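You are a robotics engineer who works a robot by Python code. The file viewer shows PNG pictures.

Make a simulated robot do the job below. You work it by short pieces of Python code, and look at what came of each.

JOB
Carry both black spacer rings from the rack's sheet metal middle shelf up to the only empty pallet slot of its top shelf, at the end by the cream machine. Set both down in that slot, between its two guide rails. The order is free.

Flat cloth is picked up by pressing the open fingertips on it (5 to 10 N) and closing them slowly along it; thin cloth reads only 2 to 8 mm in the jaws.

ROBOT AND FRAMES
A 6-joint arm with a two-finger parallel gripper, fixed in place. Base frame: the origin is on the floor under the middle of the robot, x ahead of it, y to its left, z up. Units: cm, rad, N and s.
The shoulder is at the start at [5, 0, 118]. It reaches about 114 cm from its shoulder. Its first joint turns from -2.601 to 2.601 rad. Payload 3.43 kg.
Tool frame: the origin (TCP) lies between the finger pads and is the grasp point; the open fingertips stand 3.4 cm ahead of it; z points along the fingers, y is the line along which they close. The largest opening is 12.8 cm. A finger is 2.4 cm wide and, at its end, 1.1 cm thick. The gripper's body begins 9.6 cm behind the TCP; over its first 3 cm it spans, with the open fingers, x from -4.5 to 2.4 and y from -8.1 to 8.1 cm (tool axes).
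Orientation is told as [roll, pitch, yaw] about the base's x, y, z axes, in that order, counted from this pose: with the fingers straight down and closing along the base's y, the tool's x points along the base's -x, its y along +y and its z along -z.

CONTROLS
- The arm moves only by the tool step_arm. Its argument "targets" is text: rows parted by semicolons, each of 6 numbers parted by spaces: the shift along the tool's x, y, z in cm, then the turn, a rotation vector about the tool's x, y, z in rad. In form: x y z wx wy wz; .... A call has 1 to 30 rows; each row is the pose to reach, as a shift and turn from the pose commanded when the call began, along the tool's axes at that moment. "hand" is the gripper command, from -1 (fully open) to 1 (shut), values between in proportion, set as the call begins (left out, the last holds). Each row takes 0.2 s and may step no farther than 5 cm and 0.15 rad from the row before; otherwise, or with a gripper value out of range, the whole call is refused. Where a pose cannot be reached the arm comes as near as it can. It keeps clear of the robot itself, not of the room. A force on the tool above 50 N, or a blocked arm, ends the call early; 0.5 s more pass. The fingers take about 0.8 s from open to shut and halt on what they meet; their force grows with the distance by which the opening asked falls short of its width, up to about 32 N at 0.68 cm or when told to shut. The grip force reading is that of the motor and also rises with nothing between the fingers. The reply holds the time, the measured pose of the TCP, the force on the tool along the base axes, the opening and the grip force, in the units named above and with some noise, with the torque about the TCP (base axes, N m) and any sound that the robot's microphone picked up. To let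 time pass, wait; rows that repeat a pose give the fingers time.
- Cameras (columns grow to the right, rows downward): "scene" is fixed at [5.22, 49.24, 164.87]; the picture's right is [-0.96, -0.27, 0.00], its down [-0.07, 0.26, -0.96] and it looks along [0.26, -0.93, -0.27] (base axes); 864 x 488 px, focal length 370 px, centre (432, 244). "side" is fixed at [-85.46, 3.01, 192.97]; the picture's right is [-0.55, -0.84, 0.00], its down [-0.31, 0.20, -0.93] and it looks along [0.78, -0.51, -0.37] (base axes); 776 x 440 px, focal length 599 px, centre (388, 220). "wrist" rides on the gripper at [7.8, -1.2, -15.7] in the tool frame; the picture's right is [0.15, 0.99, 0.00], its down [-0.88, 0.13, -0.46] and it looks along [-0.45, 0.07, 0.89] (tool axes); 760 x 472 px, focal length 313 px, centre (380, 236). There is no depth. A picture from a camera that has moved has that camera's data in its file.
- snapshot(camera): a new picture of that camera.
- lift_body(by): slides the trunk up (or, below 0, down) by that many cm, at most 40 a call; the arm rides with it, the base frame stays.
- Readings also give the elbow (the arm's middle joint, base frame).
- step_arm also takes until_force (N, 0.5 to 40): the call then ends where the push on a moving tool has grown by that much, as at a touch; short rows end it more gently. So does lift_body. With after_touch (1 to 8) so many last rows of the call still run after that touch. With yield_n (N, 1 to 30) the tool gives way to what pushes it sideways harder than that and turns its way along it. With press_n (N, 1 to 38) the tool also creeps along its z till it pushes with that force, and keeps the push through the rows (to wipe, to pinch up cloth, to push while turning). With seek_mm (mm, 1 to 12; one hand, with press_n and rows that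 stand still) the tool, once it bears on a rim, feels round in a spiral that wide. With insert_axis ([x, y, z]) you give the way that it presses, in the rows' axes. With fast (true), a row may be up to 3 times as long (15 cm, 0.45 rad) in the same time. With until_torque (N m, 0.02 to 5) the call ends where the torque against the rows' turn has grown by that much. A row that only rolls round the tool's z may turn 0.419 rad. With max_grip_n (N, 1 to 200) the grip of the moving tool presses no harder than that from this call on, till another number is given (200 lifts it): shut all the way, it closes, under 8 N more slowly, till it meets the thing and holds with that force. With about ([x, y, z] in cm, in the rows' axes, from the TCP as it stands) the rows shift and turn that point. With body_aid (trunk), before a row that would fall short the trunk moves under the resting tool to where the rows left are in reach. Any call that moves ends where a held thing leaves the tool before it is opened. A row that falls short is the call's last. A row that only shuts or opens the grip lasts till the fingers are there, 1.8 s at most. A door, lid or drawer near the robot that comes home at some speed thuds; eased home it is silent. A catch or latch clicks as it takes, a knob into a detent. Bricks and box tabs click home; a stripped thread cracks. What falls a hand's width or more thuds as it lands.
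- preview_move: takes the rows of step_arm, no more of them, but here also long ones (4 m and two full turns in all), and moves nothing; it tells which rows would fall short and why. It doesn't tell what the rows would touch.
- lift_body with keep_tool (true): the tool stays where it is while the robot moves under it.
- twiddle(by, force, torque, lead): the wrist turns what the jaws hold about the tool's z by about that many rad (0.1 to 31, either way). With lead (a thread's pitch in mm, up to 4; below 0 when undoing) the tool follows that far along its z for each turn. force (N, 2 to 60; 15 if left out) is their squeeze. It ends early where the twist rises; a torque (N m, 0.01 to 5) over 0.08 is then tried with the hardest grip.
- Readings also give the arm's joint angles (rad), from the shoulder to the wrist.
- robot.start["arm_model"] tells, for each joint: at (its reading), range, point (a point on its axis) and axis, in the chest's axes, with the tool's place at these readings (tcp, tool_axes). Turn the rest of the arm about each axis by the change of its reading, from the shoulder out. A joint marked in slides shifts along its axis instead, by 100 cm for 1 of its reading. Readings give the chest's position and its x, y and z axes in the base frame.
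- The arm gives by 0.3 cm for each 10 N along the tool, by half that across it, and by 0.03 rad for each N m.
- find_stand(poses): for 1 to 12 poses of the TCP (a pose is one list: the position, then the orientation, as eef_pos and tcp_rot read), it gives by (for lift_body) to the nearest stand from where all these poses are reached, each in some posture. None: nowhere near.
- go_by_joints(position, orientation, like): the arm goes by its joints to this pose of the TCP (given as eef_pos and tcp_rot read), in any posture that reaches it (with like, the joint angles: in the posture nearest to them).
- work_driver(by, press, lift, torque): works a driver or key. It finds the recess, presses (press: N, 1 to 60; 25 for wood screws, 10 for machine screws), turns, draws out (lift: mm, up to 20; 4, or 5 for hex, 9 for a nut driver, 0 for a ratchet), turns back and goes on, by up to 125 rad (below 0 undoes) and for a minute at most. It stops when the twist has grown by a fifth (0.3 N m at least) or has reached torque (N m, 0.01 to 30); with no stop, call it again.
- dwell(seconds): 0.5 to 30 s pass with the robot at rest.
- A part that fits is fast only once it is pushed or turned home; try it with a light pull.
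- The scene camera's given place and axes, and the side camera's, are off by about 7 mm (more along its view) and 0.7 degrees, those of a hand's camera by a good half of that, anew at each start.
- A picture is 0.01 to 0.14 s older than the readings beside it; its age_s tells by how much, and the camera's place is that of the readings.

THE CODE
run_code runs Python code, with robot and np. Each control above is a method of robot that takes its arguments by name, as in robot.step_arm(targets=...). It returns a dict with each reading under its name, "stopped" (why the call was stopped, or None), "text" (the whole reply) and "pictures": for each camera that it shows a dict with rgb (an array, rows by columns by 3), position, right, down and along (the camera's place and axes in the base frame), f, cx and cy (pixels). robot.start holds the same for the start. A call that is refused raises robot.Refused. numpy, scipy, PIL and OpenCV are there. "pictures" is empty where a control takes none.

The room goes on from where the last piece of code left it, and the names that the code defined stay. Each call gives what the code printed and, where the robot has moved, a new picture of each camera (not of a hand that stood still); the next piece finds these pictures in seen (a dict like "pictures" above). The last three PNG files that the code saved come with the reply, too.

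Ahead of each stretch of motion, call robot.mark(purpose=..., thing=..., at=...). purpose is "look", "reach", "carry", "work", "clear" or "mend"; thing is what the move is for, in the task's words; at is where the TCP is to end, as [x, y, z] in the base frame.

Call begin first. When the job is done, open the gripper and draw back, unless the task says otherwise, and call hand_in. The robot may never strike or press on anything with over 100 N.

Request:
begin()

```text
The code runs in /workdir/runs/start0.
time_s: 0.0
eef_pos: [79.55, -21.66, 111.48]
tcp_rot: [0.0, 0.001, 0.002]
force: [0.1, -1.1, 0.2]
moment: [0.01, -0.03, -0.01]
finger_gap: 12.81
gripper_force: 0.0
joint angles: [0.283, 1.799, 0.0, 0.278, 0.0, -1.799, -0.283]
elbow: [70.42, -18.75, 133.99]
trunk travel left (down, up): [-65.5, 5.5]
chest position: [-0.01, 0.06, 118.03]
chest axes: [[1.0, 0.0, 0.0001], [0.0, 1.0, 0.0], [-0.0001, 0.0, 1.0]]
at 0 s; pictures: scene, wrist, side
```

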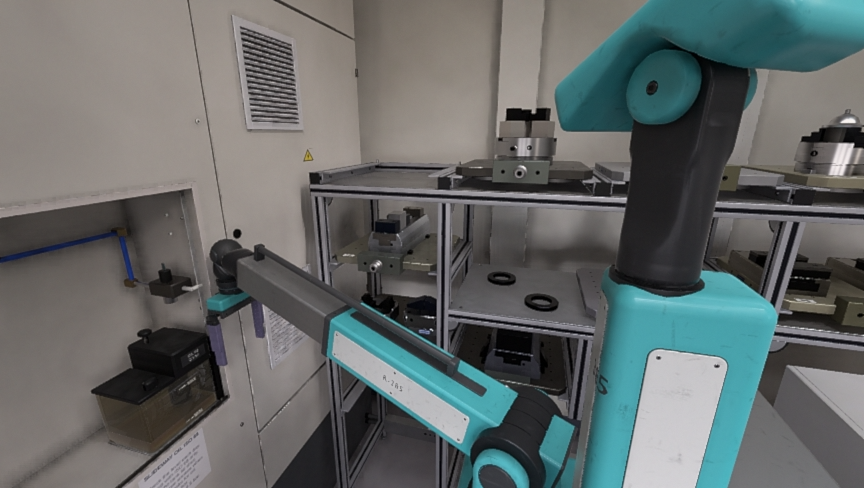

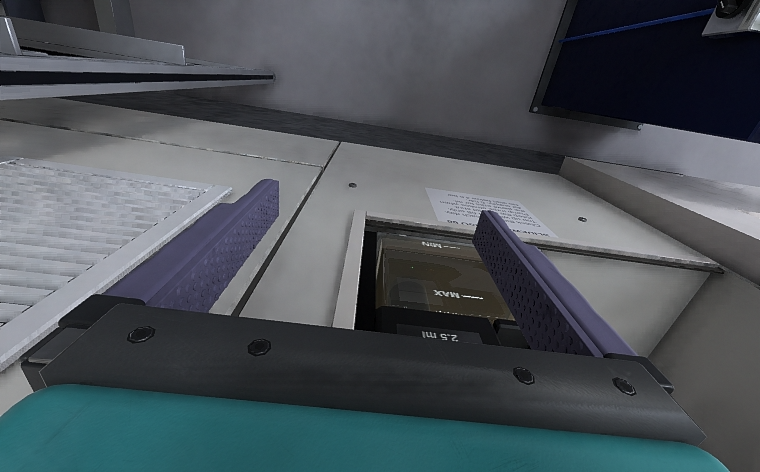

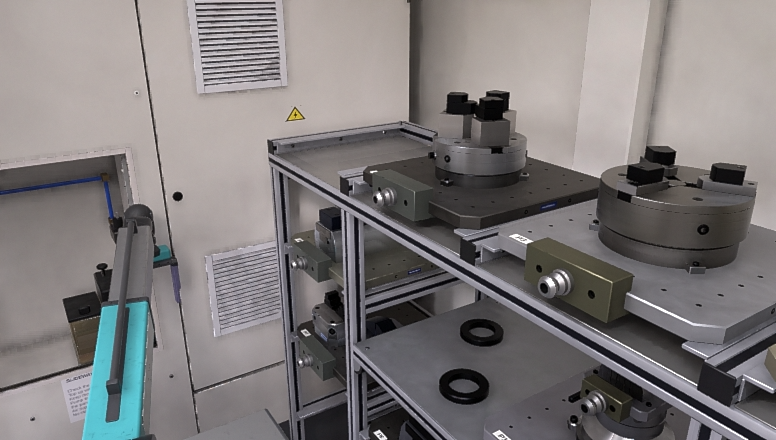

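```python
import json, pprint
from PIL import Image
s=robot.start
for k,v in s.items():
    if k not in('pictures','text'): print(k, v)
for c,p in s['pictures'].items():
    print(c,{k:(v if k!='rgb' else v.shape) for k,v in p.items()})
def crop(p,box,sc,name):
    im=Image.fromarray(p['rgb'].astype(np.uint8)).crop(box)
    im=im.resize((im.width*sc,im.height*sc),Image.BICUBIC); im.save(name)
P0=s['pictures']
crop(P0['scene'],(290,130,640,360),4,'a.png')
crop(P0['side'],(250,90,610,440),3,'b.png')
```

```text
stopped None
time_s 0.0
eef_pos [79.55, -21.66, 111.48]
tcp_rot [0.0, 0.001, 0.002]
force [0.1, -1.1, 0.2]
moment [0.01, -0.03, -0.01]
finger_gap 12.81
gripper_force 0.0
joint angles [0.283, 1.799, 0.0, 0.278, 0.0, -1.799, -0.283]
elbow [70.42, -18.75, 133.99]
trunk travel left (down, up) [-65.5, 5.5]
chest position [-0.01, 0.06, 118.03]
chest axes [[1.0, 0.0, 0.0001], [0.0, 1.0, 0.0], [-0.0001, 0.0, 1.0]]
arm_model {'at': [0.28222, 1.79943, 0.0, 0.27681, 0.0, -1.79943, -0.28222], 'range': [[-2.56563, 2.56563], [0.66323, 2.40855], [0.0, 0.0], [0.0, 0.38397], [-2.86234, 2.86234], [-2.00713, 2.00713], [-3.00197, 3.00197]], 'point': [[5.01, 0.0, -12.98], [5.01, 0.0, 0.02], [42.42, -10.85, 9.08], [70.2, -18.91, 15.8], [70.2, -18.91, 15.8], [79.55, -21.62, 18.07], [79.55, -21.62, 11.57]], 'axis': [[-0.0001, 0.0, -1.0], [-0.2785, -0.9604, 0.0], [0.0, 0.0, 0.0], [0.9354, -0.2713, 0.2266], [0.9354, -0.2713, 0.2266], [-0.2786, -0.9604, 0.0001], [-0.0001, 0.0, -1.0]], 'slides': [False, False, False, True, False, False, False], 'tcp': [79.55, -21.62, -6.53], 'tool_axes': [[-1.0, 0.0, 0.0001], [0.0, 1.0, 0.0], [-0.0001, 0.0, -1.0]]}
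scene {'position': array([  5.22,  49.24, 164.87]), 'right': array([-0.9625, -0.2713,  0.    ]), 'down': array([-0.0745,  0.2642, -0.9616]), 'along': array([ 0.2609, -0.9255, -0.2745]), 'f': 369.7, 'cx': 432.0, 'cy': 244.0, 'age_s': 0.016, 'rgb': (488, 864, 3)}
wrist {'position': array([ 71.8 , -22.78, 127.12]), 'right': array([-1.452e-01,  9.894e-01, -1.000e-04]), 'down': array([0.8805, 0.1292, 0.456 ]), 'along': array([ 0.4512,  0.0662, -0.8899]), 'f': 312.7, 'cx': 380.0, 'cy': 236.0, 'age_s': 0.019, 'rgb': (472, 760, 3)}
side {'position': array([-85.46,   3.01, 192.97]), 'right': array([-0.5457, -0.838 ,  0.    ]), 'down': array([-0.3061,  0.1993, -0.9309]), 'along': array([ 0.7801, -0.508 , -0.3653]), 'f': 598.9, 'cx': 388.0, 'cy': 220.0, 'age_s': 0.036, 'rgb': (440, 776, 3)}
at 0 s; pictures: a.png, b.png
```

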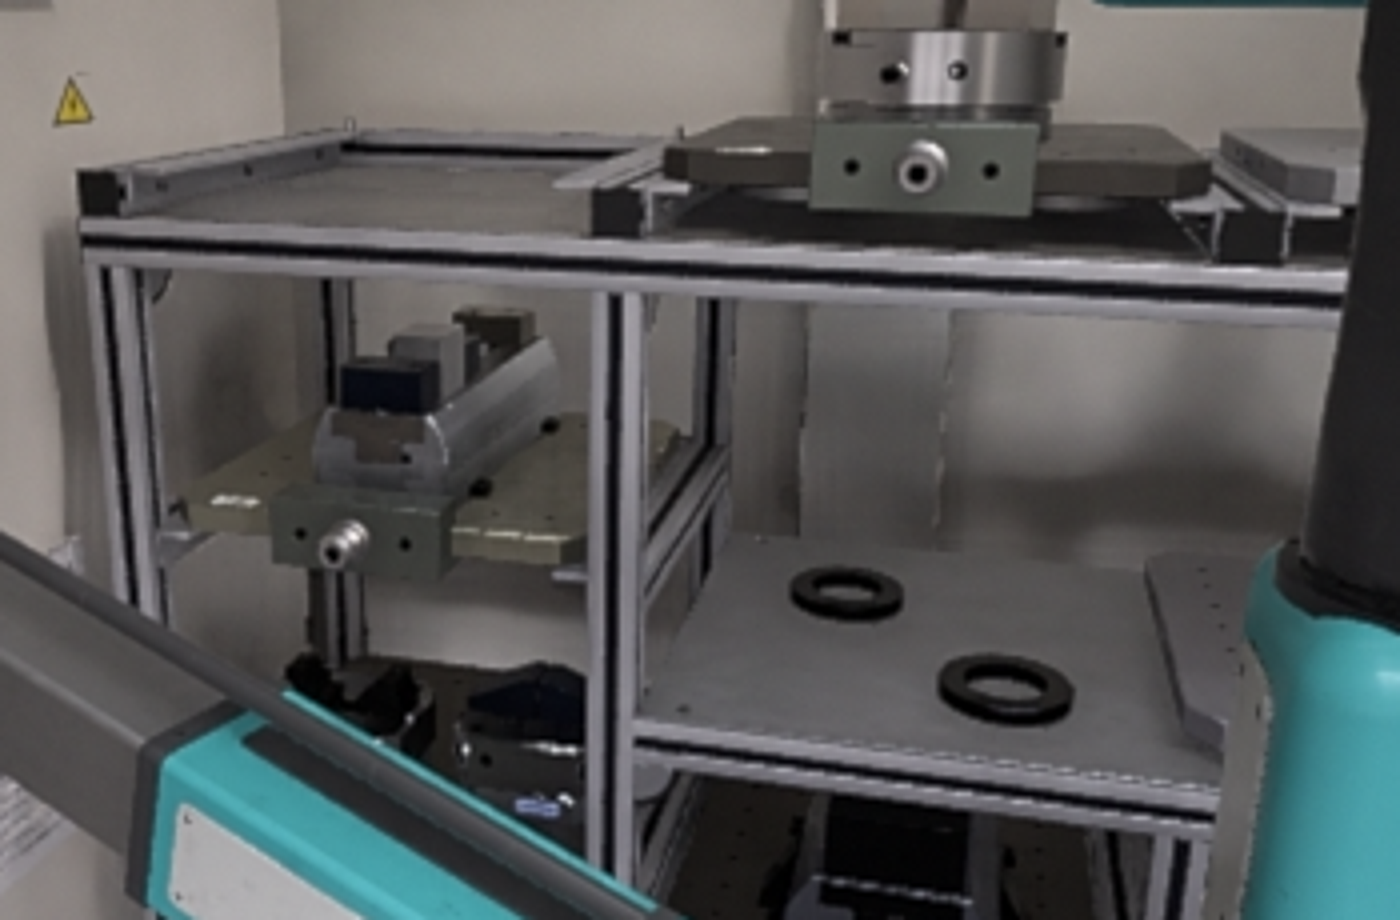

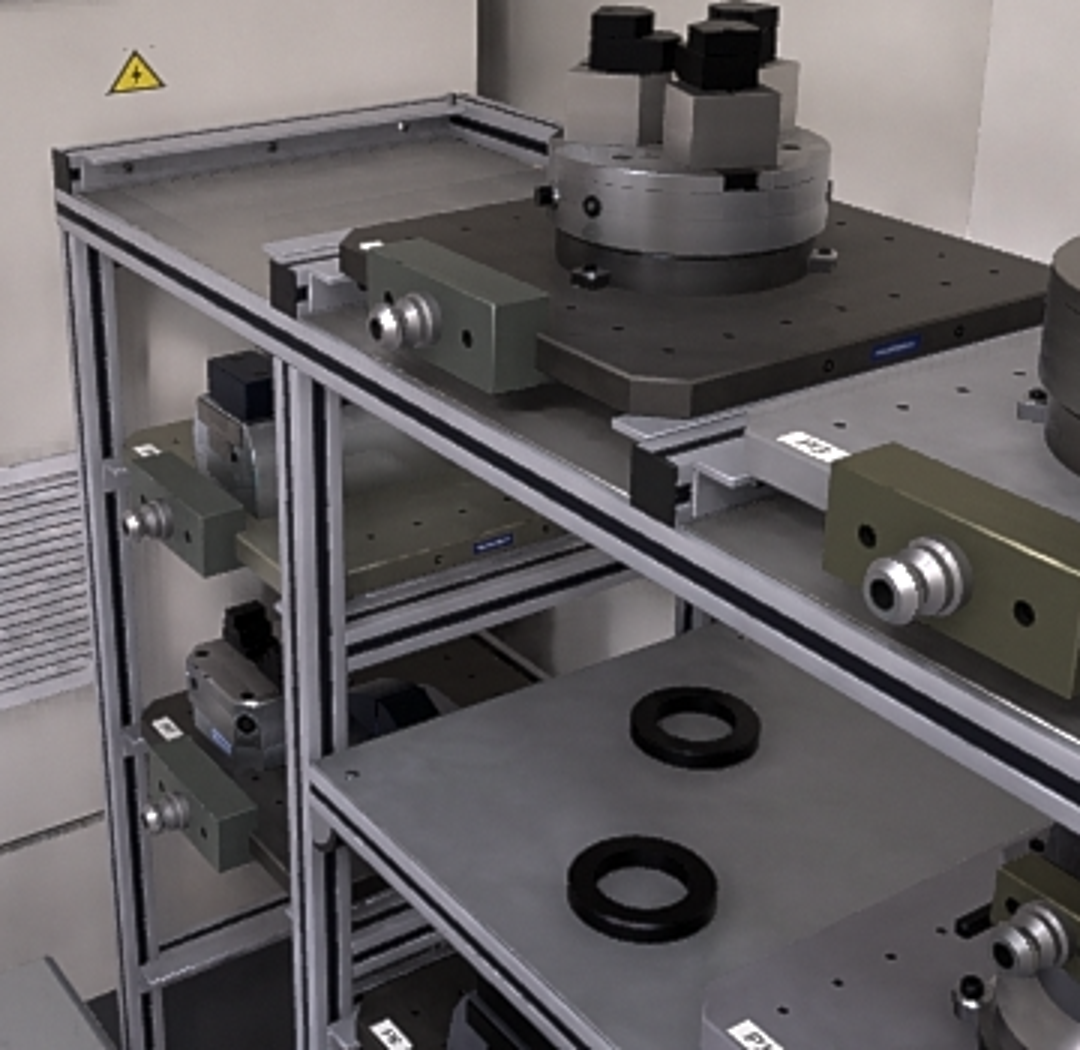

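```python
np.set_printoptions(precision=2,suppress=True,linewidth=150)
def ray(p,u,v):
    d=np.array(p['along'])+np.array(p['right'])*(u-p['cx'])/p['f']+np.array(p['down'])*(v-p['cy'])/p['f']
    return np.array(p['position'],float),d/np.linalg.norm(d)
def tri(rs):
    A=np.zeros((3,3));b=np.zeros(3)
    for o,d in rs:
        M=np.eye(3)-np.outer(d,d);A+=M;b+=M@o
    x=np.linalg.solve(A,b)
    return x,[float(np.linalg.norm(np.cross(x-o,d))) for o,d in rs]
def proj(p,X):
    d=np.array(X,float)-p['position']
    z=d@p['along']
    return np.stack([p['cx']+p['f']*(d@p['right'])/z,p['cy']+p['f']*(d@p['down'])/z],-1)
def onz(p,u,v,z):
    o,d=ray(p,u,v);return o+d*(z-o[2])/d[2]
sc=lambda x,y:ray(P0['scene'],290+x/4,130+y/4)
sd=lambda x,y:ray(P0['side'],250+x/3,90+y/3)
pts={'ring near':((1006,681),(642,881)),'ring far':((847,587),(695,721)),'cap1 TL':((79,171),(53,149)),
'cap2 TL':((592,190),(271,261)),'cap2 TR':((641,191),(295,268)),'cap2 BR':((641,236),(296,317)),'cap3 TL':((1222,209),(632,446)),'cap3 TR':((1283,212),(676,466)),'cap3 BR':((1280,262),(674,527)),
'screw':((683,709),(352,775)),'backpin':((350,122),(453,97)),'sign':((73,105),(135,76)),'knob':((917,173),(378,326)),'knob low':((338,547),(131,522)),
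'shelf corner':((637,716),(313,762)),'block TR':((1037,124),(497,305)),'block BR':((1031,215),(495,392)),'block TL':((812,120),(369,253)),'lip2':((553,184),(263,246))}
for k,(a,b) in pts.items():
    x,e=tri([sc(*a),sd(*b)]);print(k,x,np.round(e,2))
print(proj(P0['scene'],s['eef_pos']),proj(P0['side'],s['eef_pos']))
crop(P0['scene'],(180,220,400,400),5,'a.png')
crop(P0['side'],(70,180,230,440),4,'b.png')
crop(P0['side'],(420,220,776,440),4,'c.png')
```

```text
ring near [  0.07 -73.27 110.18] [1.35 1.35]
ring far [ 15.33 -91.88 110.13] [1.56 1.56]
cap1 TL [ 78.61 -61.24 152.24] [1.61 1.61]
cap2 TL [ 34.02 -61.16 152.17] [1.3 1.3]
cap2 TR [ 30.26 -61.24 152.38] [1.1 1.1]
cap2 BR [ 30.09 -61.1  148.76] [1.36 1.36]
cap3 TL [-10.63 -60.91 152.33] [1.11 1.11]
cap3 TR [-14.46 -61.01 152.33] [1.01 1.01]
cap3 BR [-14.75 -60.85 148.81] [1.18 1.18]
screw [ 26.36 -63.6  108.52] [1.41 1.41]
backpin [  72.83 -104.53  153.69] [1.96 1.96]
sign [ 87.12 -74.08 156.76] [1.85 1.85]
knob [  9.71 -55.96 154.71] [1.07 1.07]
knob low [ 54.48 -56.93 122.62] [1.44 1.44]
shelf corner [ 30.02 -61.91 108.28] [1.31 1.31]
block TR [  1.98 -59.97 157.76] [1.21 1.21]
block BR [  1.91 -59.96 151.71] [1.02 1.02]
block TL [ 17.33 -59.88 157.53] [1.49 1.49]
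lip2 [ 37.44 -62.3  152.39] [1.35 1.35]
[237.97 344.41] [145.07 291.55]
at 0 s; pictures: a.png, b.png, c.png
```

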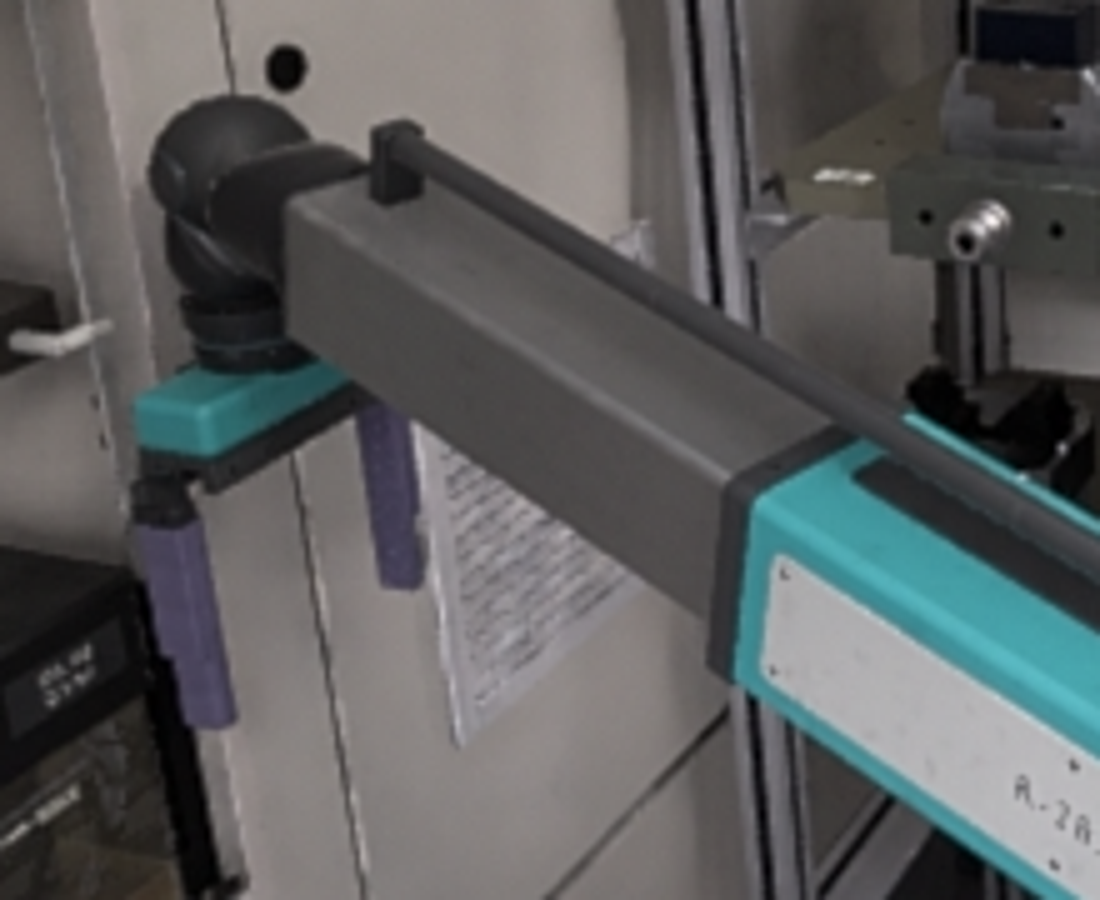

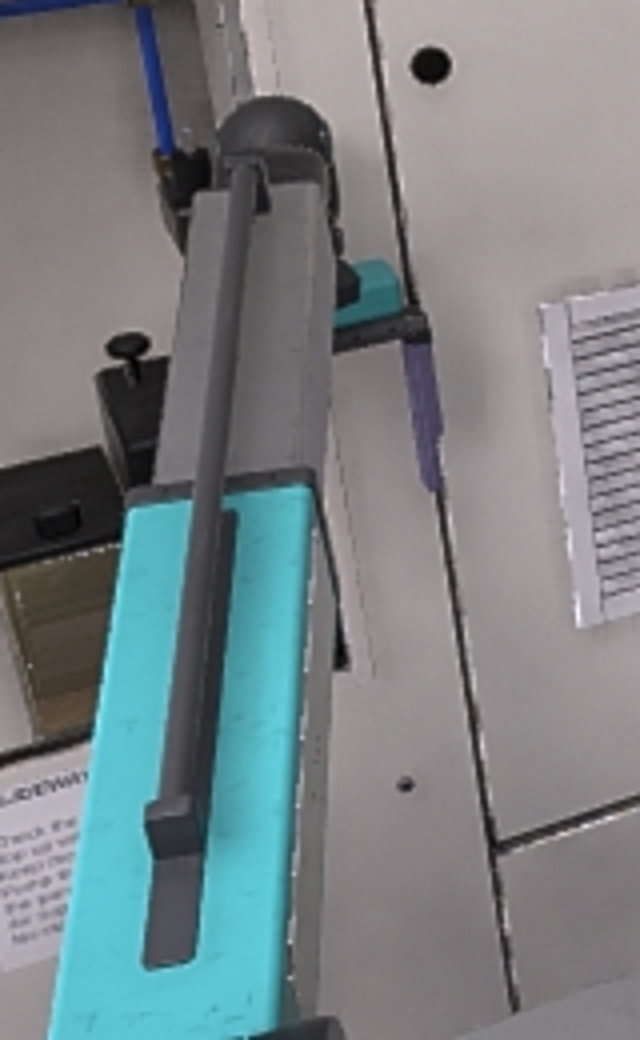

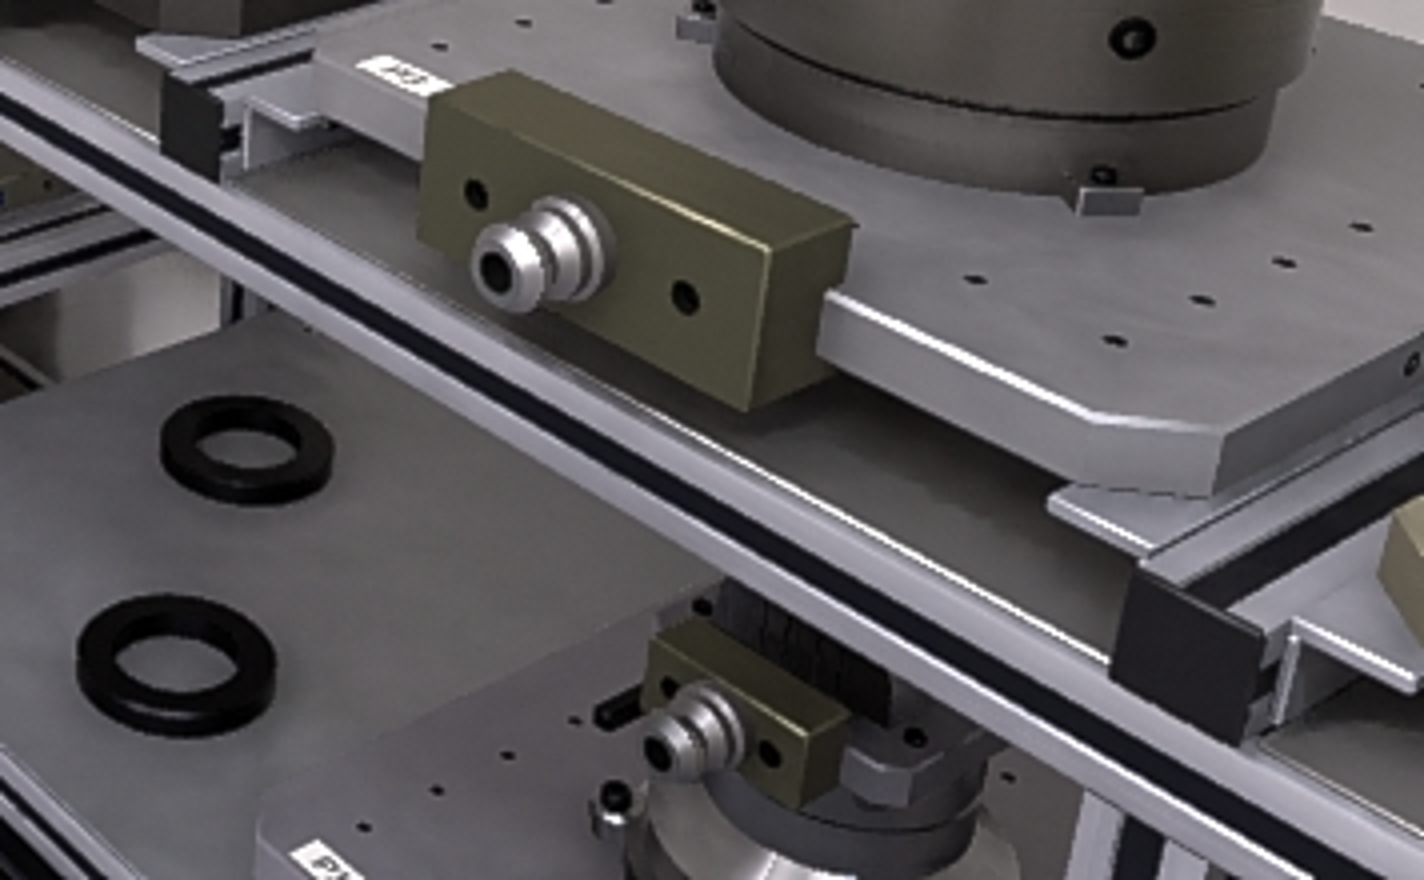

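```python
from scipy.spatial.transform import Rotation as Rot
from scipy.optimize import least_squares
crop(P0['scene'],(475,260,575,320),12,'a.png')
crop(P0['side'],(425,305,525,415),9,'b.png')
crop(P0['wrist'],(180,120,620,300),3,'c.png')
```

```text
at 0 s; pictures: a.png, b.png, c.png
```

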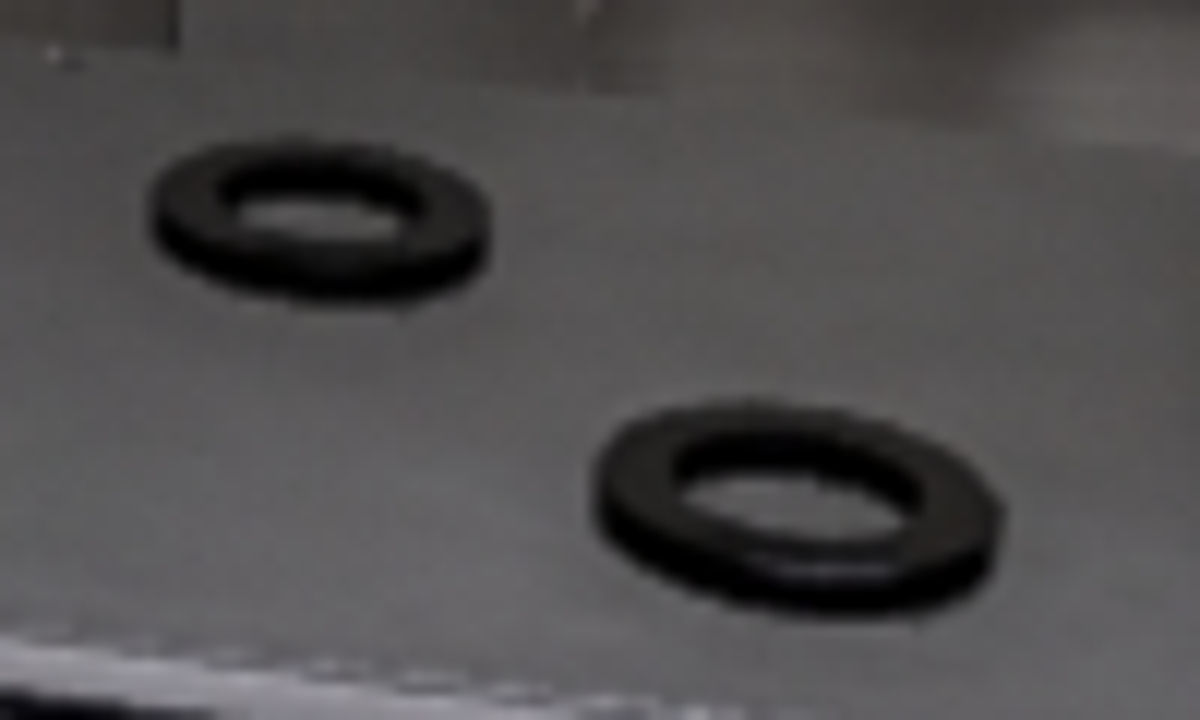

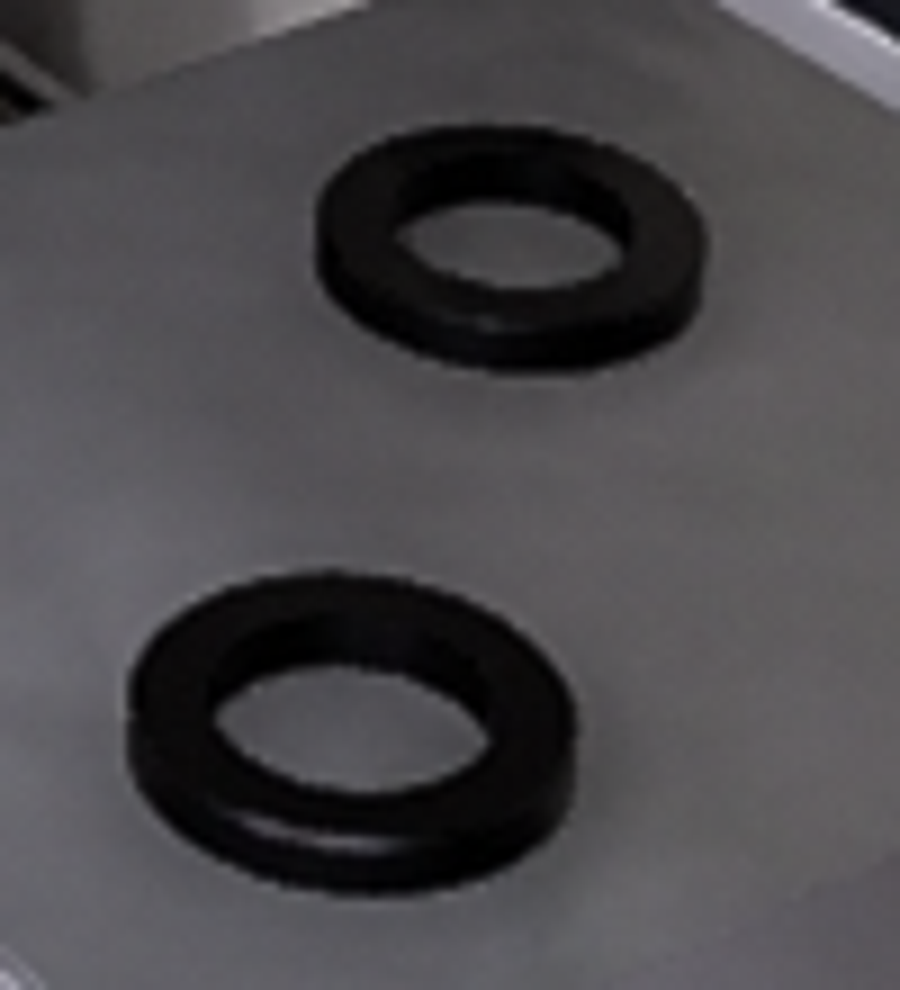

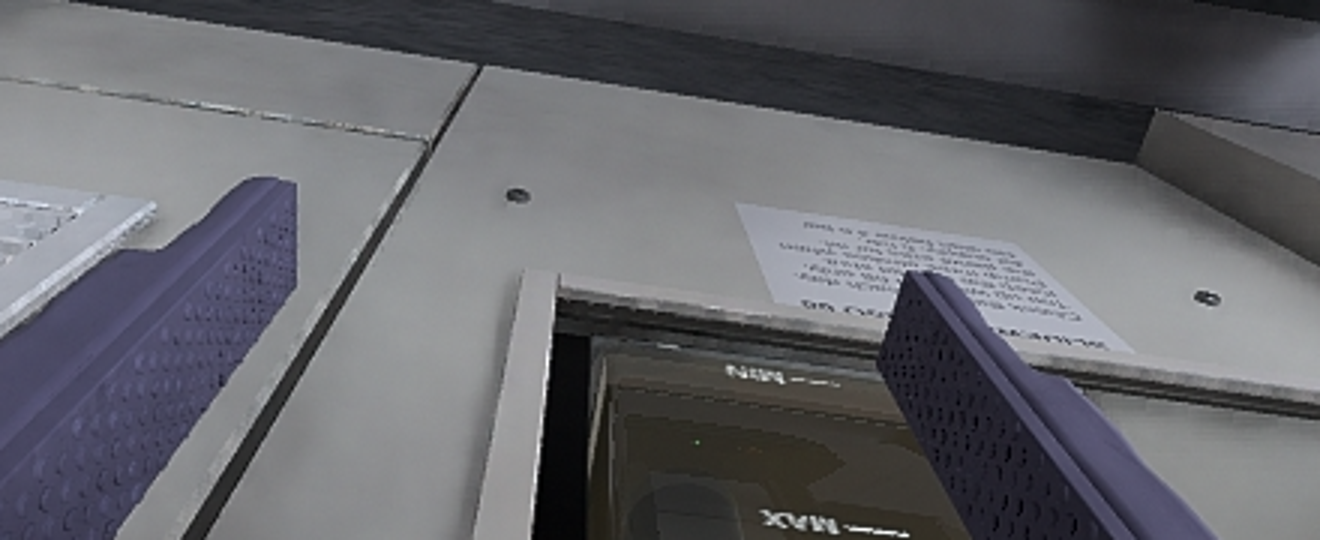

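```python
R0=np.diag([-1.,1,-1])
def Rof(rpy): return Rot.from_euler('xyz',rpy).as_matrix()@R0
def rpyof(R): return Rot.from_matrix(R@R0.T).as_euler('xyz')
def corr(p,c):
    # c: 3 shift (cam axes, cm), 3 rot (cam axes)
    M=np.stack([p['right'],p['down'],p['along']],1)
    M2=M@Rot.from_rotvec(c[3:]).as_matrix()
    q=dict(p);q['position']=np.array(p['position'])+M@c[:3];q['right'],q['down'],q['along']=M2.T
    return q
obs={}
for k,(a,b) in pts.items():
    obs[k]=[('scene',P0['scene'],290+a[0]/4,130+a[1]/4),('side',P0['side'],250+b[0]/3,90+b[1]/3)]
obs['ring near']=[('scene',P0['scene'],475+796/12,260+508/12),('side',P0['side'],425+352/9,305+731/9)]
obs['ring far']=[('scene',P0['scene'],475+320/12,260+221/12),('side',P0['side'],425+510/9,305+247/9)]
obs['mscrew']=[('side',P0['side'],171.25,376),('wrist',P0['wrist'],180+517/3,120+196/3),('scene',P0['scene'],242.3,424.3)]
obs['seam']=[('side',P0['side'],194.25,392.25),('wrist',P0['wrist'],180+433/3,120+141/3)]
obs['vent']=[('side',P0['side'],214.5,336.75),('wrist',P0['wrist'],180+156/3,120+205/3),('scene',P0['scene'],271.6,369.4)]
obs['hole']=[('side',P0['side'],70+431/4,180+65/4),('scene',P0['scene'],180+286/5,220+67/5)]
T0=np.array(s['eef_pos']);Rs=Rof(s['tcp_rot'])
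tl=lambda v:T0+Rs@np.array(v)
known=[('scene',P0['scene'],222.4,365,tl([0,6.95,3.4]),1),('scene',P0['scene'],260.4,337.4,tl([0,-6.95,3.4]),1),('scene',P0['scene'],226.4,255.2,tl([0,0,-24.6]),1),
('side',P0['side'],177.75,302.25,tl([0,-6.95,3.4]),1),('side',P0['side'],138.75,218.2,tl([0,0,-24.6]),1),
('wrist',P0['wrist'],278.7,180.3,tl([1.2,-6.4,3.4]),1.5),('wrist',P0['wrist'],279,215.7,tl([-1.2,-6.4,3.4]),1.5),('wrist',P0['wrist'],482.3,210.3,tl([1.2,6.4,3.4]),1.5),('wrist',P0['wrist'],472.3,240.7,tl([-1.2,6.4,3.4]),1.5)]
for k in known: print(k[0],k[2:4],proj(k[1],k[4]))
cams=['scene','side','wrist']
samez=[('ring near','ring far'),('cap1 TL','cap2 TL'),('cap2 TL','cap3 TL'),('cap2 TR','cap3 TR'),('cap2 BR','cap3 BR')]
def BA(verbose=True):
    names=list(obs)
    x0=np.concatenate([np.zeros(18)]+[tri([ray(p,u,v) for c,p,u,v in obs[n]])[0] for n in names])
    def res(x):
        C={c:x[6*i:6*i+6] for i,c in enumerate(cams)};X=dict(zip(names,x[18:].reshape(-1,3)))
        r=[]
        for c in cams:
            k=0.6 if c=='wrist' else 1
            r+=list(C[c]/(k*np.array([.5,.5,.9,.009,.009,.009])))
        for n in names:
            for c,p,u,v in obs[n]: r+=list((proj(corr(p,C[c]),X[n])-[u,v])/(0.5 if c!='wrist' else 0.9))
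        for c,p,u,v,Xk,sg in known: r+=list((proj(corr(p,C[c]),Xk)-[u,v])/sg)
        for a,b in samez: r.append((X[a][2]-X[b][2])/0.15)
        return np.array(r)
    o=least_squares(res,x0,loss='soft_l1',f_scale=2)
    cov=np.linalg.inv(o.jac.T@o.jac);sg=np.sqrt(np.diag(cov))[18:].reshape(-1,3)
    C={c:o.x[6*i:6*i+6] for i,c in enumerate(cams)};X=dict(zip(names,o.x[18:].reshape(-1,3)))
    if verbose:
        print('cost',o.cost)
        for c in cams: print(c,C[c][:3],np.degrees(C[c][3:]))
        for n,g in zip(names,sg): print(n,X[n],g)
    return C,X
C,X=BA()
for k in known: print(k[0],np.array(k[2:4])-proj(corr(k[1],C[k[0]]),k[4]))
S=corr(P0['side'],C['side']);Sc=corr(P0['scene'],C['scene'])
for n,(l,r) in {'ring near':((128,720),(577,745)),'ring far':((315,238),(706,258))}.items():
    a=onz(S,425+l[0]/9,305+l[1]/9,X[n][2]);b=onz(S,425+r[0]/9,305+r[1]/9,X[n][2]);print(n,np.linalg.norm(a-b))
for n,(l,r) in {'ring near':((592,485),(1002,533)),'ring far':((150,208),(490,235))}.items():
    a=onz(Sc,475+l[0]/12,260+l[1]/12,X[n][2]);b=onz(Sc,475+r[0]/12,260+r[1]/12,X[n][2]);print(n,np.linalg.norm(a-b))
```

```text
scene (222.4, 365) [219.29 370.33]
scene (260.4, 337.4) [257.81 342.45]
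scene (226.4, 255.2) [223.79 257.58]
side (177.75, 302.25) [171.5  295.66]
side (138.75, 218.2) [131.58 210.85]
wrist (278.7, 180.3) [281.21 178.61]
wrist (279, 215.7) [281.2  213.64]
wrist (482.3, 210.3) [479.56 205.98]
wrist (472.3, 240.7) [469.52 238.26]
cost 17.80723279253611
scene [-0.17 -0.21 -0.64] [-0.62 -0.06 -0.09]
side [-0.08 -0.63 -0.27] [ 0.42 -0.53 -0.02]
wrist [ 0.04 -0.17  0.46] [ 0.1  -0.16 -0.14]
ring near [  0.68 -72.05 109.93] [0.4  0.4  0.37]
ring far [ 15.94 -90.47 109.93] [0.43 0.47 0.38]
cap1 TL [ 78.98 -59.92 152.75] [0.4  0.4  0.26]
cap2 TL [ 34.46 -60.05 152.67] [0.36 0.35 0.26]
cap2 TR [ 30.76 -60.19 152.81] [0.37 0.35 0.29]
cap2 BR [ 30.57 -60.03 149.17] [0.36 0.34 0.27]
cap3 TL [-10.07 -60.13 152.66] [0.43 0.38 0.28]
cap3 TR [-13.89 -60.25 152.72] [0.44 0.39 0.29]
cap3 BR [-14.19 -60.07 149.12] [0.44 0.38 0.29]
screw [ 26.78 -62.1  109.19] [0.35 0.35 0.34]
backpin [  73.37 -103.16  154.02] [0.54 0.6  0.38]
sign [ 87.52 -72.74 157.25] [0.48 0.48 0.3 ]
knob [ 10.23 -55.08 155.15] [0.38 0.35 0.28]
knob low [ 54.7  -55.36 123.33] [0.34 0.32 0.28]
shelf corner [ 30.4  -60.37 109.02] [0.35 0.34 0.33]
block TR [  2.51 -59.17 158.11] [0.4  0.37 0.29]
block BR [  2.46 -59.09 152.14] [0.4  0.36 0.29]
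block TL [ 17.85 -59.02 157.82] [0.38 0.36 0.3 ]
lip2 [ 37.9  -61.19 152.85] [0.37 0.36 0.27]
mscrew [ 87.82 -24.95  78.5 ] [0.26 0.18 0.35]
seam [ 88.08 -31.06  69.55] [0.35 0.24 0.48]
vent [ 87.24 -39.71  88.36] [0.26 0.23 0.36]
hole [ 87.61 -34.3  137.61] [0.39 0.3  0.23]
scene [-0.06 -0.44]
scene [ 0.18 -0.59]
scene [-0.04  1.22]
side [-0.36  0.4 ]
side [-0.1   0.66]
wrist [-0.58 -0.04]
wrist [-0.32 -0.35]
wrist [0.07 1.62]
wrist [ 0.49 -0.88]
ring near 11.206386007284982
ring far 11.25684414383755
ring near 11.283542118035014
ring far 11.163082093323021
at 0 s; pictures: none, as the robot has not moved
```

```python
from scipy.interpolate import PchipInterpolator
print('mid pallet', onz(S,420+258/4,220+825/4,111.6), onz(S,420+690/4,220+590/4,111.6), onz(Sc,290+1145/4,130+560/4,111.6), onz(Sc,290+1185/4,130+705/4,111.6))
def Rt(az,tilt): # degrees: fingers lean forward by tilt toward azimuth az
    return Rot.from_euler('z',az,degrees=True).as_matrix()@Rot.from_euler('y',-tilt,degrees=True).as_matrix()@R0
CORNER=np.array([1.2,0,3.4])
G=CORNER+Rt(0,45).T@np.array([0,0,0.58])
def poseG(g,az,tilt):
    R=Rt(az,tilt);return np.array(g,float)-R@G,R
BOX={'wall':([86.5,-200,0],[120,100,250]),'rbay':([30.4,-105,0],[79,-60,149.1]),'rblocks':([46,-62,60],[63,-59,127]),'rknob':([52.5,-60,60],[57,-55.2,125.5]),
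'mid':([-100,-105,0],[30.5,-60,109.1]),'lowknob':([-100,-60,0],[20,-55,100]),'top':([-150,-105,145],[79,-60,149.1]),'railL':([27,-105,149],[37.9,-60,152.9]),'railR':([71.3,-105,149],[79,-60,152.9]),
'railB':([30,-105,149],[79,-100,153]),'tpal':([-100,-103,149],[30.5,-59,158.2]),'tknob':([8,-60,153],[12.5,-55,157.5]),'chuck':([-1,-94,150],[21,-72,178]),'mpal':([-55,-103,109],[-13,-61,112]),'mfix':([-50,-100,109],[-20,-62,135])}
def robpts(T,R,zs,ring):
    Sh=np.array([5,0,zs]);W=T-24.6*R[:,2];a=W-Sh;r=np.linalg.norm(a);a/=r
    up=np.array([0,0,1.])-a*a[2];up/=np.linalg.norm(up)
    L=[(Sh+a*t,8,'tube') for t in np.arange(20,44,4)]+[(Sh+a*t,5.5,'arm') for t in np.linspace(43,r-8,10)]+[(Sh+a*t+6*up,2,'rod') for t in np.linspace(30,r-11,12)]
    L+=[(W,5,'wrist'),(T-18*R[:,2],4.5,'wrist'),(T+R@[7.8,-1.2,-15.7],3,'cam')]
    L+=[(T+R@[x,y,z],0,'body') for x in(-4.5,2.4) for y in(-8.1,-4,0,4,8.1) for z in(-9.6,-14)]
    L+=[(T+R@[x,sg*(7.5 if z>0 else 8.1),z],0,'finger') for x in(-1.2,1.2) for sg in(-1,1) for z in(3.4,1,-1,-3,-6)]
    if ring:
        B=Rt(0,45).T
        L+=[(T+R@(G+B@[5.6*np.cos(t),5.6*np.sin(t),h]),0,'ring') for t in np.arange(0,6.28,.4) for h in(-.8,.8)]
    return L,r,np.degrees(np.arcsin(a[2])),np.degrees(np.arccos(a@R[:,2]))
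def clear(T,R,zs,ring,skip=()):
    L,r,el,wp=robpts(T,R,zs,ring);Pp=np.array([l[0] for l in L]);rr=np.array([l[1] for l in L]);best=(1e9,)
    for n,(lo,hi) in BOX.items():
        if n in skip: continue
        d=np.linalg.norm(np.maximum(0,np.maximum(np.array(lo)-Pp,Pp-np.array(hi))),axis=1)-rr
        i=d.argmin()
        if d[i]<best[0]: best=(round(float(d[i]),1),n,L[i][2])
    return best,round(r,1),round(el,1),round(wp,1)
def toq(g,az,tilt,zs):
    T,R=poseG(g,az,tilt);a=T-24.6*R[:,2]-[5,0,zs];r=np.linalg.norm(a)
    return np.array([np.degrees(np.arctan2(a[1],a[0])),r,np.degrees(np.arcsin(a[2]/r)),az,tilt])
def fromq(q,zs):
    A,E=np.radians(q[0]),np.radians(q[2]);W=np.array([5,0,zs])+q[1]*np.array([np.cos(A)*np.cos(E),np.sin(A)*np.cos(E),np.sin(E)])
    R=Rt(q[3],q[4]);return W+24.6*R[:,2],R
def timed(dense,v=4.6,w=0.13,acc=0.3,dec=0.25):
    # dense poses -> rows, eased at both ends
    ds=[max(np.linalg.norm(b[0]-a[0])/v,np.linalg.norm((b[0]-24.6*b[1][:,2])-(a[0]-24.6*a[1][:,2]))/(v*1.15),Rot.from_matrix(a[1].T@b[1]).magnitude()/w) for a,b in zip(dense,dense[1:])]
    cs=np.concatenate([[0],np.cumsum(ds)])
    for n in range(1,200):
        k=np.arange(n);st=np.minimum(1,np.minimum((k+1)*acc,(n-k)*dec))
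        if st.sum()>=cs[-1]: break
    tt=np.cumsum(st)*cs[-1]/st.sum()
    return [dense[min(len(dense)-1,int(round(np.interp(t,cs,np.arange(len(cs))))))] for t in tt]
def qpath(qs,zs,**kw):
    qs=np.array(qs,float);ps=[fromq(q,zs) for q in qs]
    u=np.concatenate([[0],np.cumsum([np.linalg.norm(b[0]-a[0])+1 for a,b in zip(ps,ps[1:])])])
    f=PchipInterpolator(u,qs)
    return timed([fromq(f(t),zs) for t in np.linspace(0,u[-1],1500)],**kw)
def report(rows,zs,ring,skip=()):
    for T,R in rows: print(T+R@G,np.round(np.degrees(rpyof(R)),0),*clear(T,R,zs,ring,skip))
def rowtext(rows,cur):
    T,R=cur
    return '; '.join(' '.join('%.4f'%x for x in np.concatenate([R.T@(t-T),Rot.from_matrix(R.T@r).as_rotvec()])) for t,r in rows)
key={'pick1':([0.7,-72.05,109.9],-93,45),'pick2':([15.9,-90.5,109.9],-84,45),'put1':([50,-83,149.9],-66,45),'put1up':([50,-83,152],-66,45),'put2':([61,-72.5,149.9],-60,45)}
pl=[]
for k,v in key.items():
    T,R=poseG(*v);print(k,T,clear(T,R,118,True,('mid','top','rbay')),clear(T,R,123,True,('mid','top','rbay')));pl.append([float(x) for x in list(T)+list(rpyof(R))])
print(robot.find_stand(poses=pl)['text'])
cur=(np.array(s['eef_pos']),Rof(s['tcp_rot']))
print(robot.preview_move(targets=rowtext([poseG([55,-50,140],-45,30),poseG(*key['put1up'])],cur))['text'])
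```

```text
mid pallet [-13.42 -65.68 111.6 ] [ -11.71 -100.13  111.6 ] [ -13.05 -104.09  111.6 ] [-13.26 -69.31 111.6 ]
pick1 [  0.78 -70.5  112.57] ((5.8, 'mpal', 'finger'), np.float64(54.6), np.float64(12.7), np.float64(57.7)) ((5.8, 'mpal', 'finger'), np.float64(53.7), np.float64(7.5), np.float64(52.5))
pick2 [ 15.74 -88.95 112.57] ((12.9, 'tpal', 'rod'), np.float64(73.2), np.float64(9.4), np.float64(54.4)) ((12.1, 'tpal', 'rod'), np.float64(72.5), np.float64(5.5), np.float64(50.5))
put1 [ 49.37 -81.58 152.57] ((2.2, 'tpal', 'arm'), np.float64(91.7), np.float64(34.5), np.float64(79.7)) ((2.5, 'tpal', 'arm'), np.float64(88.9), np.float64(31.9), np.float64(77.0))
put1up [ 49.37 -81.58 154.67] ((2.8, 'tpal', 'arm'), np.float64(92.9), np.float64(35.6), np.float64(80.8)) ((3.3, 'tpal', 'arm'), np.float64(90.1), np.float64(33.0), np.float64(78.2))
put2 [ 60.22 -71.15 152.57] ((3.0, 'railR', 'finger'), np.float64(89.5), np.float64(35.5), np.float64(81.0)) ((3.0, 'railR', 'finger'), np.float64(86.7), np.float64(32.8), np.float64(78.3))
by: None
would fall short: row 2 (row 2: joint 3 at its end (1 is at the shoulder); short by 5.3 cm and 0.052 rad; no clear posture reaches the last pose from here; it does with the tool turned by [-0.471, -0.209, 0.0] rad about the base axes; with body_aid the robot looks for a place from which the rows are in reach)
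at 0 s; pictures: scene, wrist, side
```

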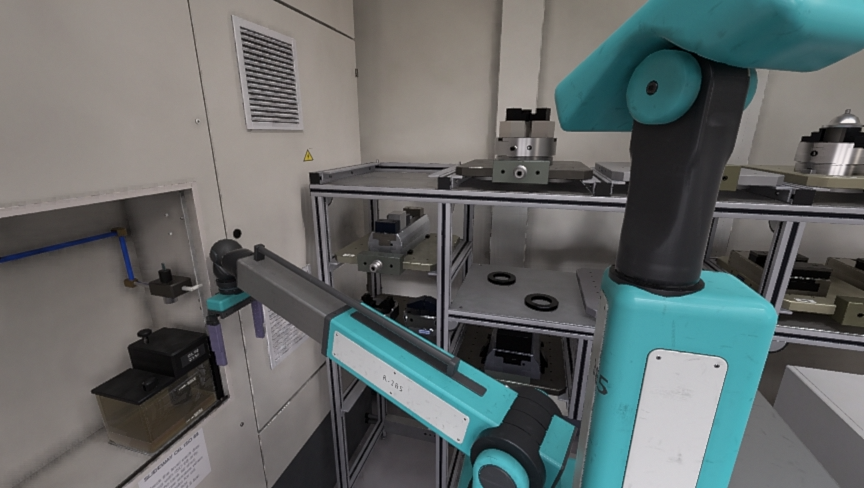

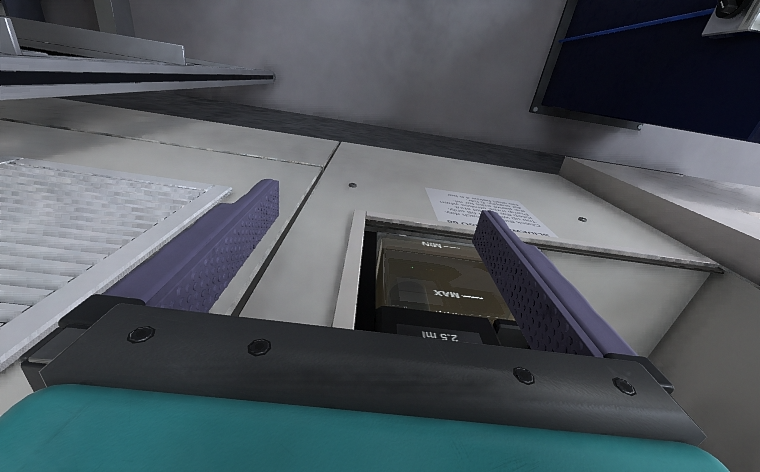

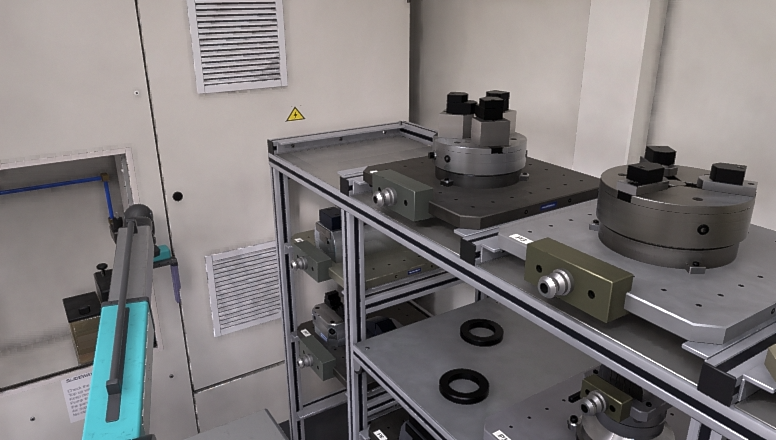

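```python
for r in (86,87,88,89,90):
    print(r,robot.preview_move(targets=rowtext([fromq([-55,70,30,-55,45],118),fromq([-58,r,33,-60,45],118)],cur))['text'][:200])
for r in (56,55,54,53,52):
    print(r,robot.preview_move(targets=rowtext([fromq([-55,70,20,-55,45],118),fromq([-90,r,12,-90,45],118)],cur))['text'][:200])
for e in (38,42,45,47):
    print(e,robot.preview_move(targets=rowtext([fromq([-55,70,20,-55,45],118),fromq([-60,60,e,-60,45],118)],cur))['text'][:200])
for k,p in zip(key,pl): print(k,robot.find_stand(poses=[p])['text'])
```

```text
86 every row is in reach
87 every row is in reach
88 every row is in reach
89 every row is in reach
90 would fall short: row 2 (row 2: joint 3 at its end (1 is at the shoulder); short by 0.4 cm and 0.0 rad; another posture of the arm reaches the last pose; with body_aid the robot looks for a place from
56 every row is in reach
55 every row is in reach
54 every row is in reach
53 every row is in reach
52 would fall short: row 2 (row 2: joint 3 at its end (1 is at the shoulder); short by 3.7 cm and 0.052 rad; the last pose is in reach with the trunk moved by -5.0 cm; with body_aid the robot looks for a
38 every row is in reach
42 every row is in reach
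45 every row is in reach
47 every row is in reach
pick1 by: 0.0
pick2 by: 0.0
put1 by: None
put1up by: None
put2 by: None
at 0 s; pictures: scene, wrist, side
```

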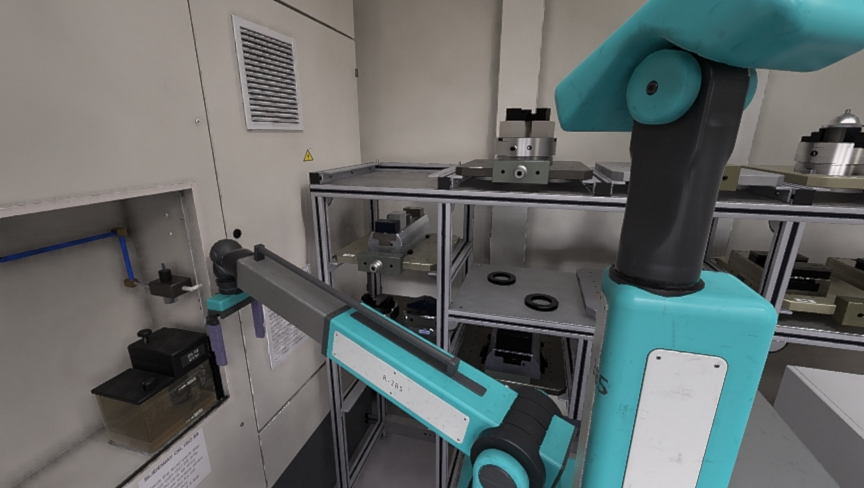

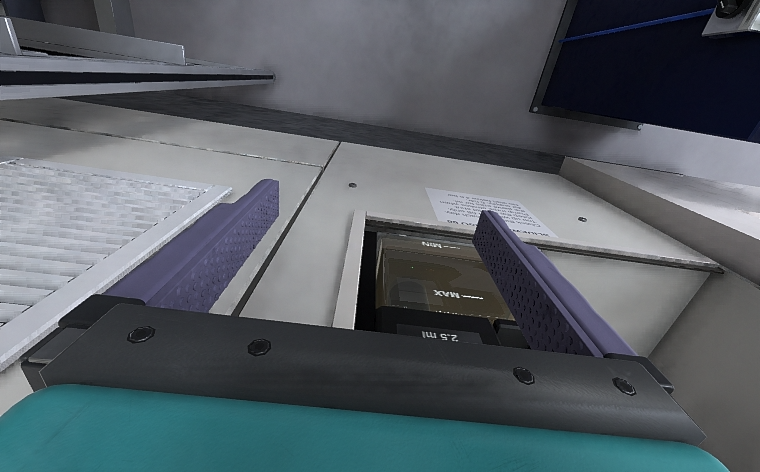

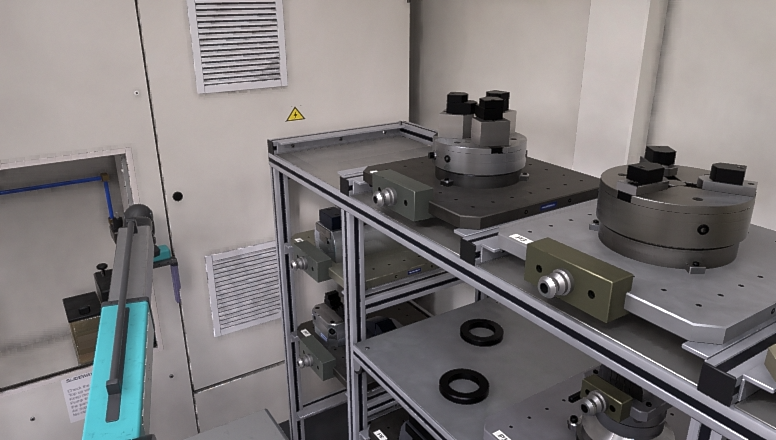

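```python
ZS=123.03
q0=[-16.2,79.68,13.1,0,0]
AZ1=-84
qs=[q0,[-42,59,17,-34,3],[-66,54.2,19.5,-58,12],[-85,54,18,-77,33],toq([0.6,-70.6,116.2],AZ1,45,ZS)]
print(qs[-1])
rows1=qpath(qs,ZS);print(len(rows1));report(rows1,ZS,False)
```

```text
[-97.03  53.8   14.24 -84.    45.  ]
23
[ 77.49 -22.24 113.46] [-0. -0. -1.] (3.2, 'wall', 'wrist') 78.7 13.2 103.2
[ 75.04 -23.42 113.37] [ 0. -0. -3.] (5.7, 'wall', 'wrist') 76.7 13.5 103.5
[ 71.36 -25.22 113.23] [ 0. -0. -7.] (8.9, 'wall', 'body') 73.9 13.9 103.8
[ 67.3  -27.25 113.07] [  0.  -0. -11.] (12.5, 'wall', 'body') 70.8 14.4 104.0
[ 63.26 -29.32 112.91] [  0.  -1. -15.] (16.2, 'wall', 'body') 67.9 14.9 104.2
[ 59.26 -31.41 112.77] [  0.  -1. -20.] (15.1, 'rknob', 'body') 65.3 15.4 104.3
[ 55.32 -33.54 112.67] [ -0.  -2. -24.] (12.3, 'rknob', 'body') 62.9 15.9 104.3
[ 51.4  -35.76 112.63] [  0.  -2. -29.] (10.1, 'rknob', 'body') 60.8 16.4 104.2
[ 47.52 -38.09 112.69] [ -0.  -3. -34.] (9.6, 'rknob', 'body') 59.0 17.0 104.0
[ 43.68 -40.52 112.87] [  0.  -4. -39.] (10.2, 'rblocks', 'body') 57.6 17.6 103.7
[ 39.91 -42.93 113.13] [  0.  -5. -44.] (8.4, 'rbay', 'body') 56.4 18.2 102.9
[ 36.12 -45.36 113.42] [ -0.  -7. -48.] (6.5, 'rbay', 'body') 55.4 18.8 101.8
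[ 32.34 -47.91 113.7 ] [  0.  -9. -53.] (5.3, 'rbay', 'body') 54.6 19.3 100.1
[ 28.73 -50.62 113.95] [  0. -12. -58.] (6.1, 'mid', 'finger') 54.2 19.5 97.9
[ 25.36 -53.77 114.2 ] [  0. -15. -62.] (5.3, 'mid', 'finger') 54.1 19.4 94.3
[ 22.15 -57.17 114.58] [  0. -20. -67.] (4.0, 'rbay', 'finger') 54.1 19.2 89.4
[ 18.87 -60.47 115.11] [  0. -25. -71.] (3.8, 'rbay', 'finger') 54.1 18.8 84.0
[ 15.28 -63.47 115.74] [  0. -30. -75.] (5.4, 'top', 'wrist') 54.0 18.3 78.6
[ 11.31 -65.95 116.31] [ -0. -34. -78.] (5.3, 'top', 'wrist') 54.0 17.8 73.6
[  7.14 -68.07 116.48] [  0. -39. -81.] (5.6, 'top', 'wrist') 53.9 16.7 68.5
[  3.87 -69.47 116.38] [  0. -42. -83.] (6.2, 'top', 'wrist') 53.9 15.5 64.4
[  1.72 -70.24 116.26] [ -0. -44. -84.] (6.6, 'mid', 'finger') 53.8 14.7 61.8
[  0.6 -70.6 116.2] [  0. -45. -84.] (6.5, 'mid', 'finger') 53.8 14.2 60.4
at 0 s; pictures: none, as the robot has not moved
```

```python
qs=[q0,[-42,58.5,17.5,-36,2],[-66,54,20,-61,9],[-86,53.9,18.5,-79,29],toq([0.6,-70.7,116.0],AZ1,45,ZS)]
rows1=qpath(qs,ZS);print(len(rows1),min(clear(T,R,ZS,False)[0] for T,R in rows1))
def show(r):
    print({k:r[k] for k in r if k not in('pictures','text','chest axes','elbow')})
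def go(rows,check=True,**kw):
    global cur,last
    tx=rowtext(rows,cur)
    if check:
        t=robot.preview_move(targets=tx)['text']
        if 'every row' not in t: raise RuntimeError(t)
    last=robot.step_arm(targets=tx,**kw);show(last)
    m=(np.array(last['eef_pos']),Rof(last['tcp_rot']))
    cur=rows[-1] if not last['stopped'] else m
    print('G meas',m[0]+m[1]@G,'err',m[0]-rows[-1][0],np.degrees(Rot.from_matrix(m[1]@rows[-1][1].T).as_rotvec()))
    return last
fl=lambda v:[round(float(x),1) for x in v]
robot.mark(purpose='reach',thing='near black spacer ring',at=fl(poseG([0.7,-72.05,109.9],AZ1,45)[0]))
r=robot.lift_body(by=5);show(r)
cur=(np.array([79.55,-21.62,111.5+5]),Rt(0,0))
r=go(rows1,hand=-1)
V1=r['pictures']
```

```text
23 (3.2, 'wall', 'wrist')
{'stopped': None, 'time_s': 1.2, 'eef_pos': [79.52, -21.66, 116.41], 'tcp_rot': [0.0, 0.001, 0.002], 'force': [-0.2, -0.7, -0.6], 'moment': [-0.02, -0.03, -0.01], 'finger_gap': 12.81, 'gripper_force': 0.0, 'joint angles': [0.283, 1.801, 0.0, 0.278, 0.0, -1.801, -0.283], 'trunk travel left (down, up)': [-70.5, 0.5], 'chest position': [-0.0, -0.01, 122.65]}
Traceback (most recent call last):
  File "code8", line 21, in <module>
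    r=go(rows1,hand=-1)
  File "code8", line 11, in go
    if 'every row' not in t: raise RuntimeError(t)
                             ^^^^^^^^^^^^^^^^^^^^^
RuntimeError: would fall short: row 3, 4, 5, 6, 7, 8, 9, 10, 11, 12, 13, 14, 15 (row 3: the arm would meet the robot's body; short by 2.5 cm and 0.035 rad; another posture of the arm reaches the last pose; with body_aid the robot looks for a place from which the rows are in reach)
at 1 s; pictures: scene, wrist, side
```

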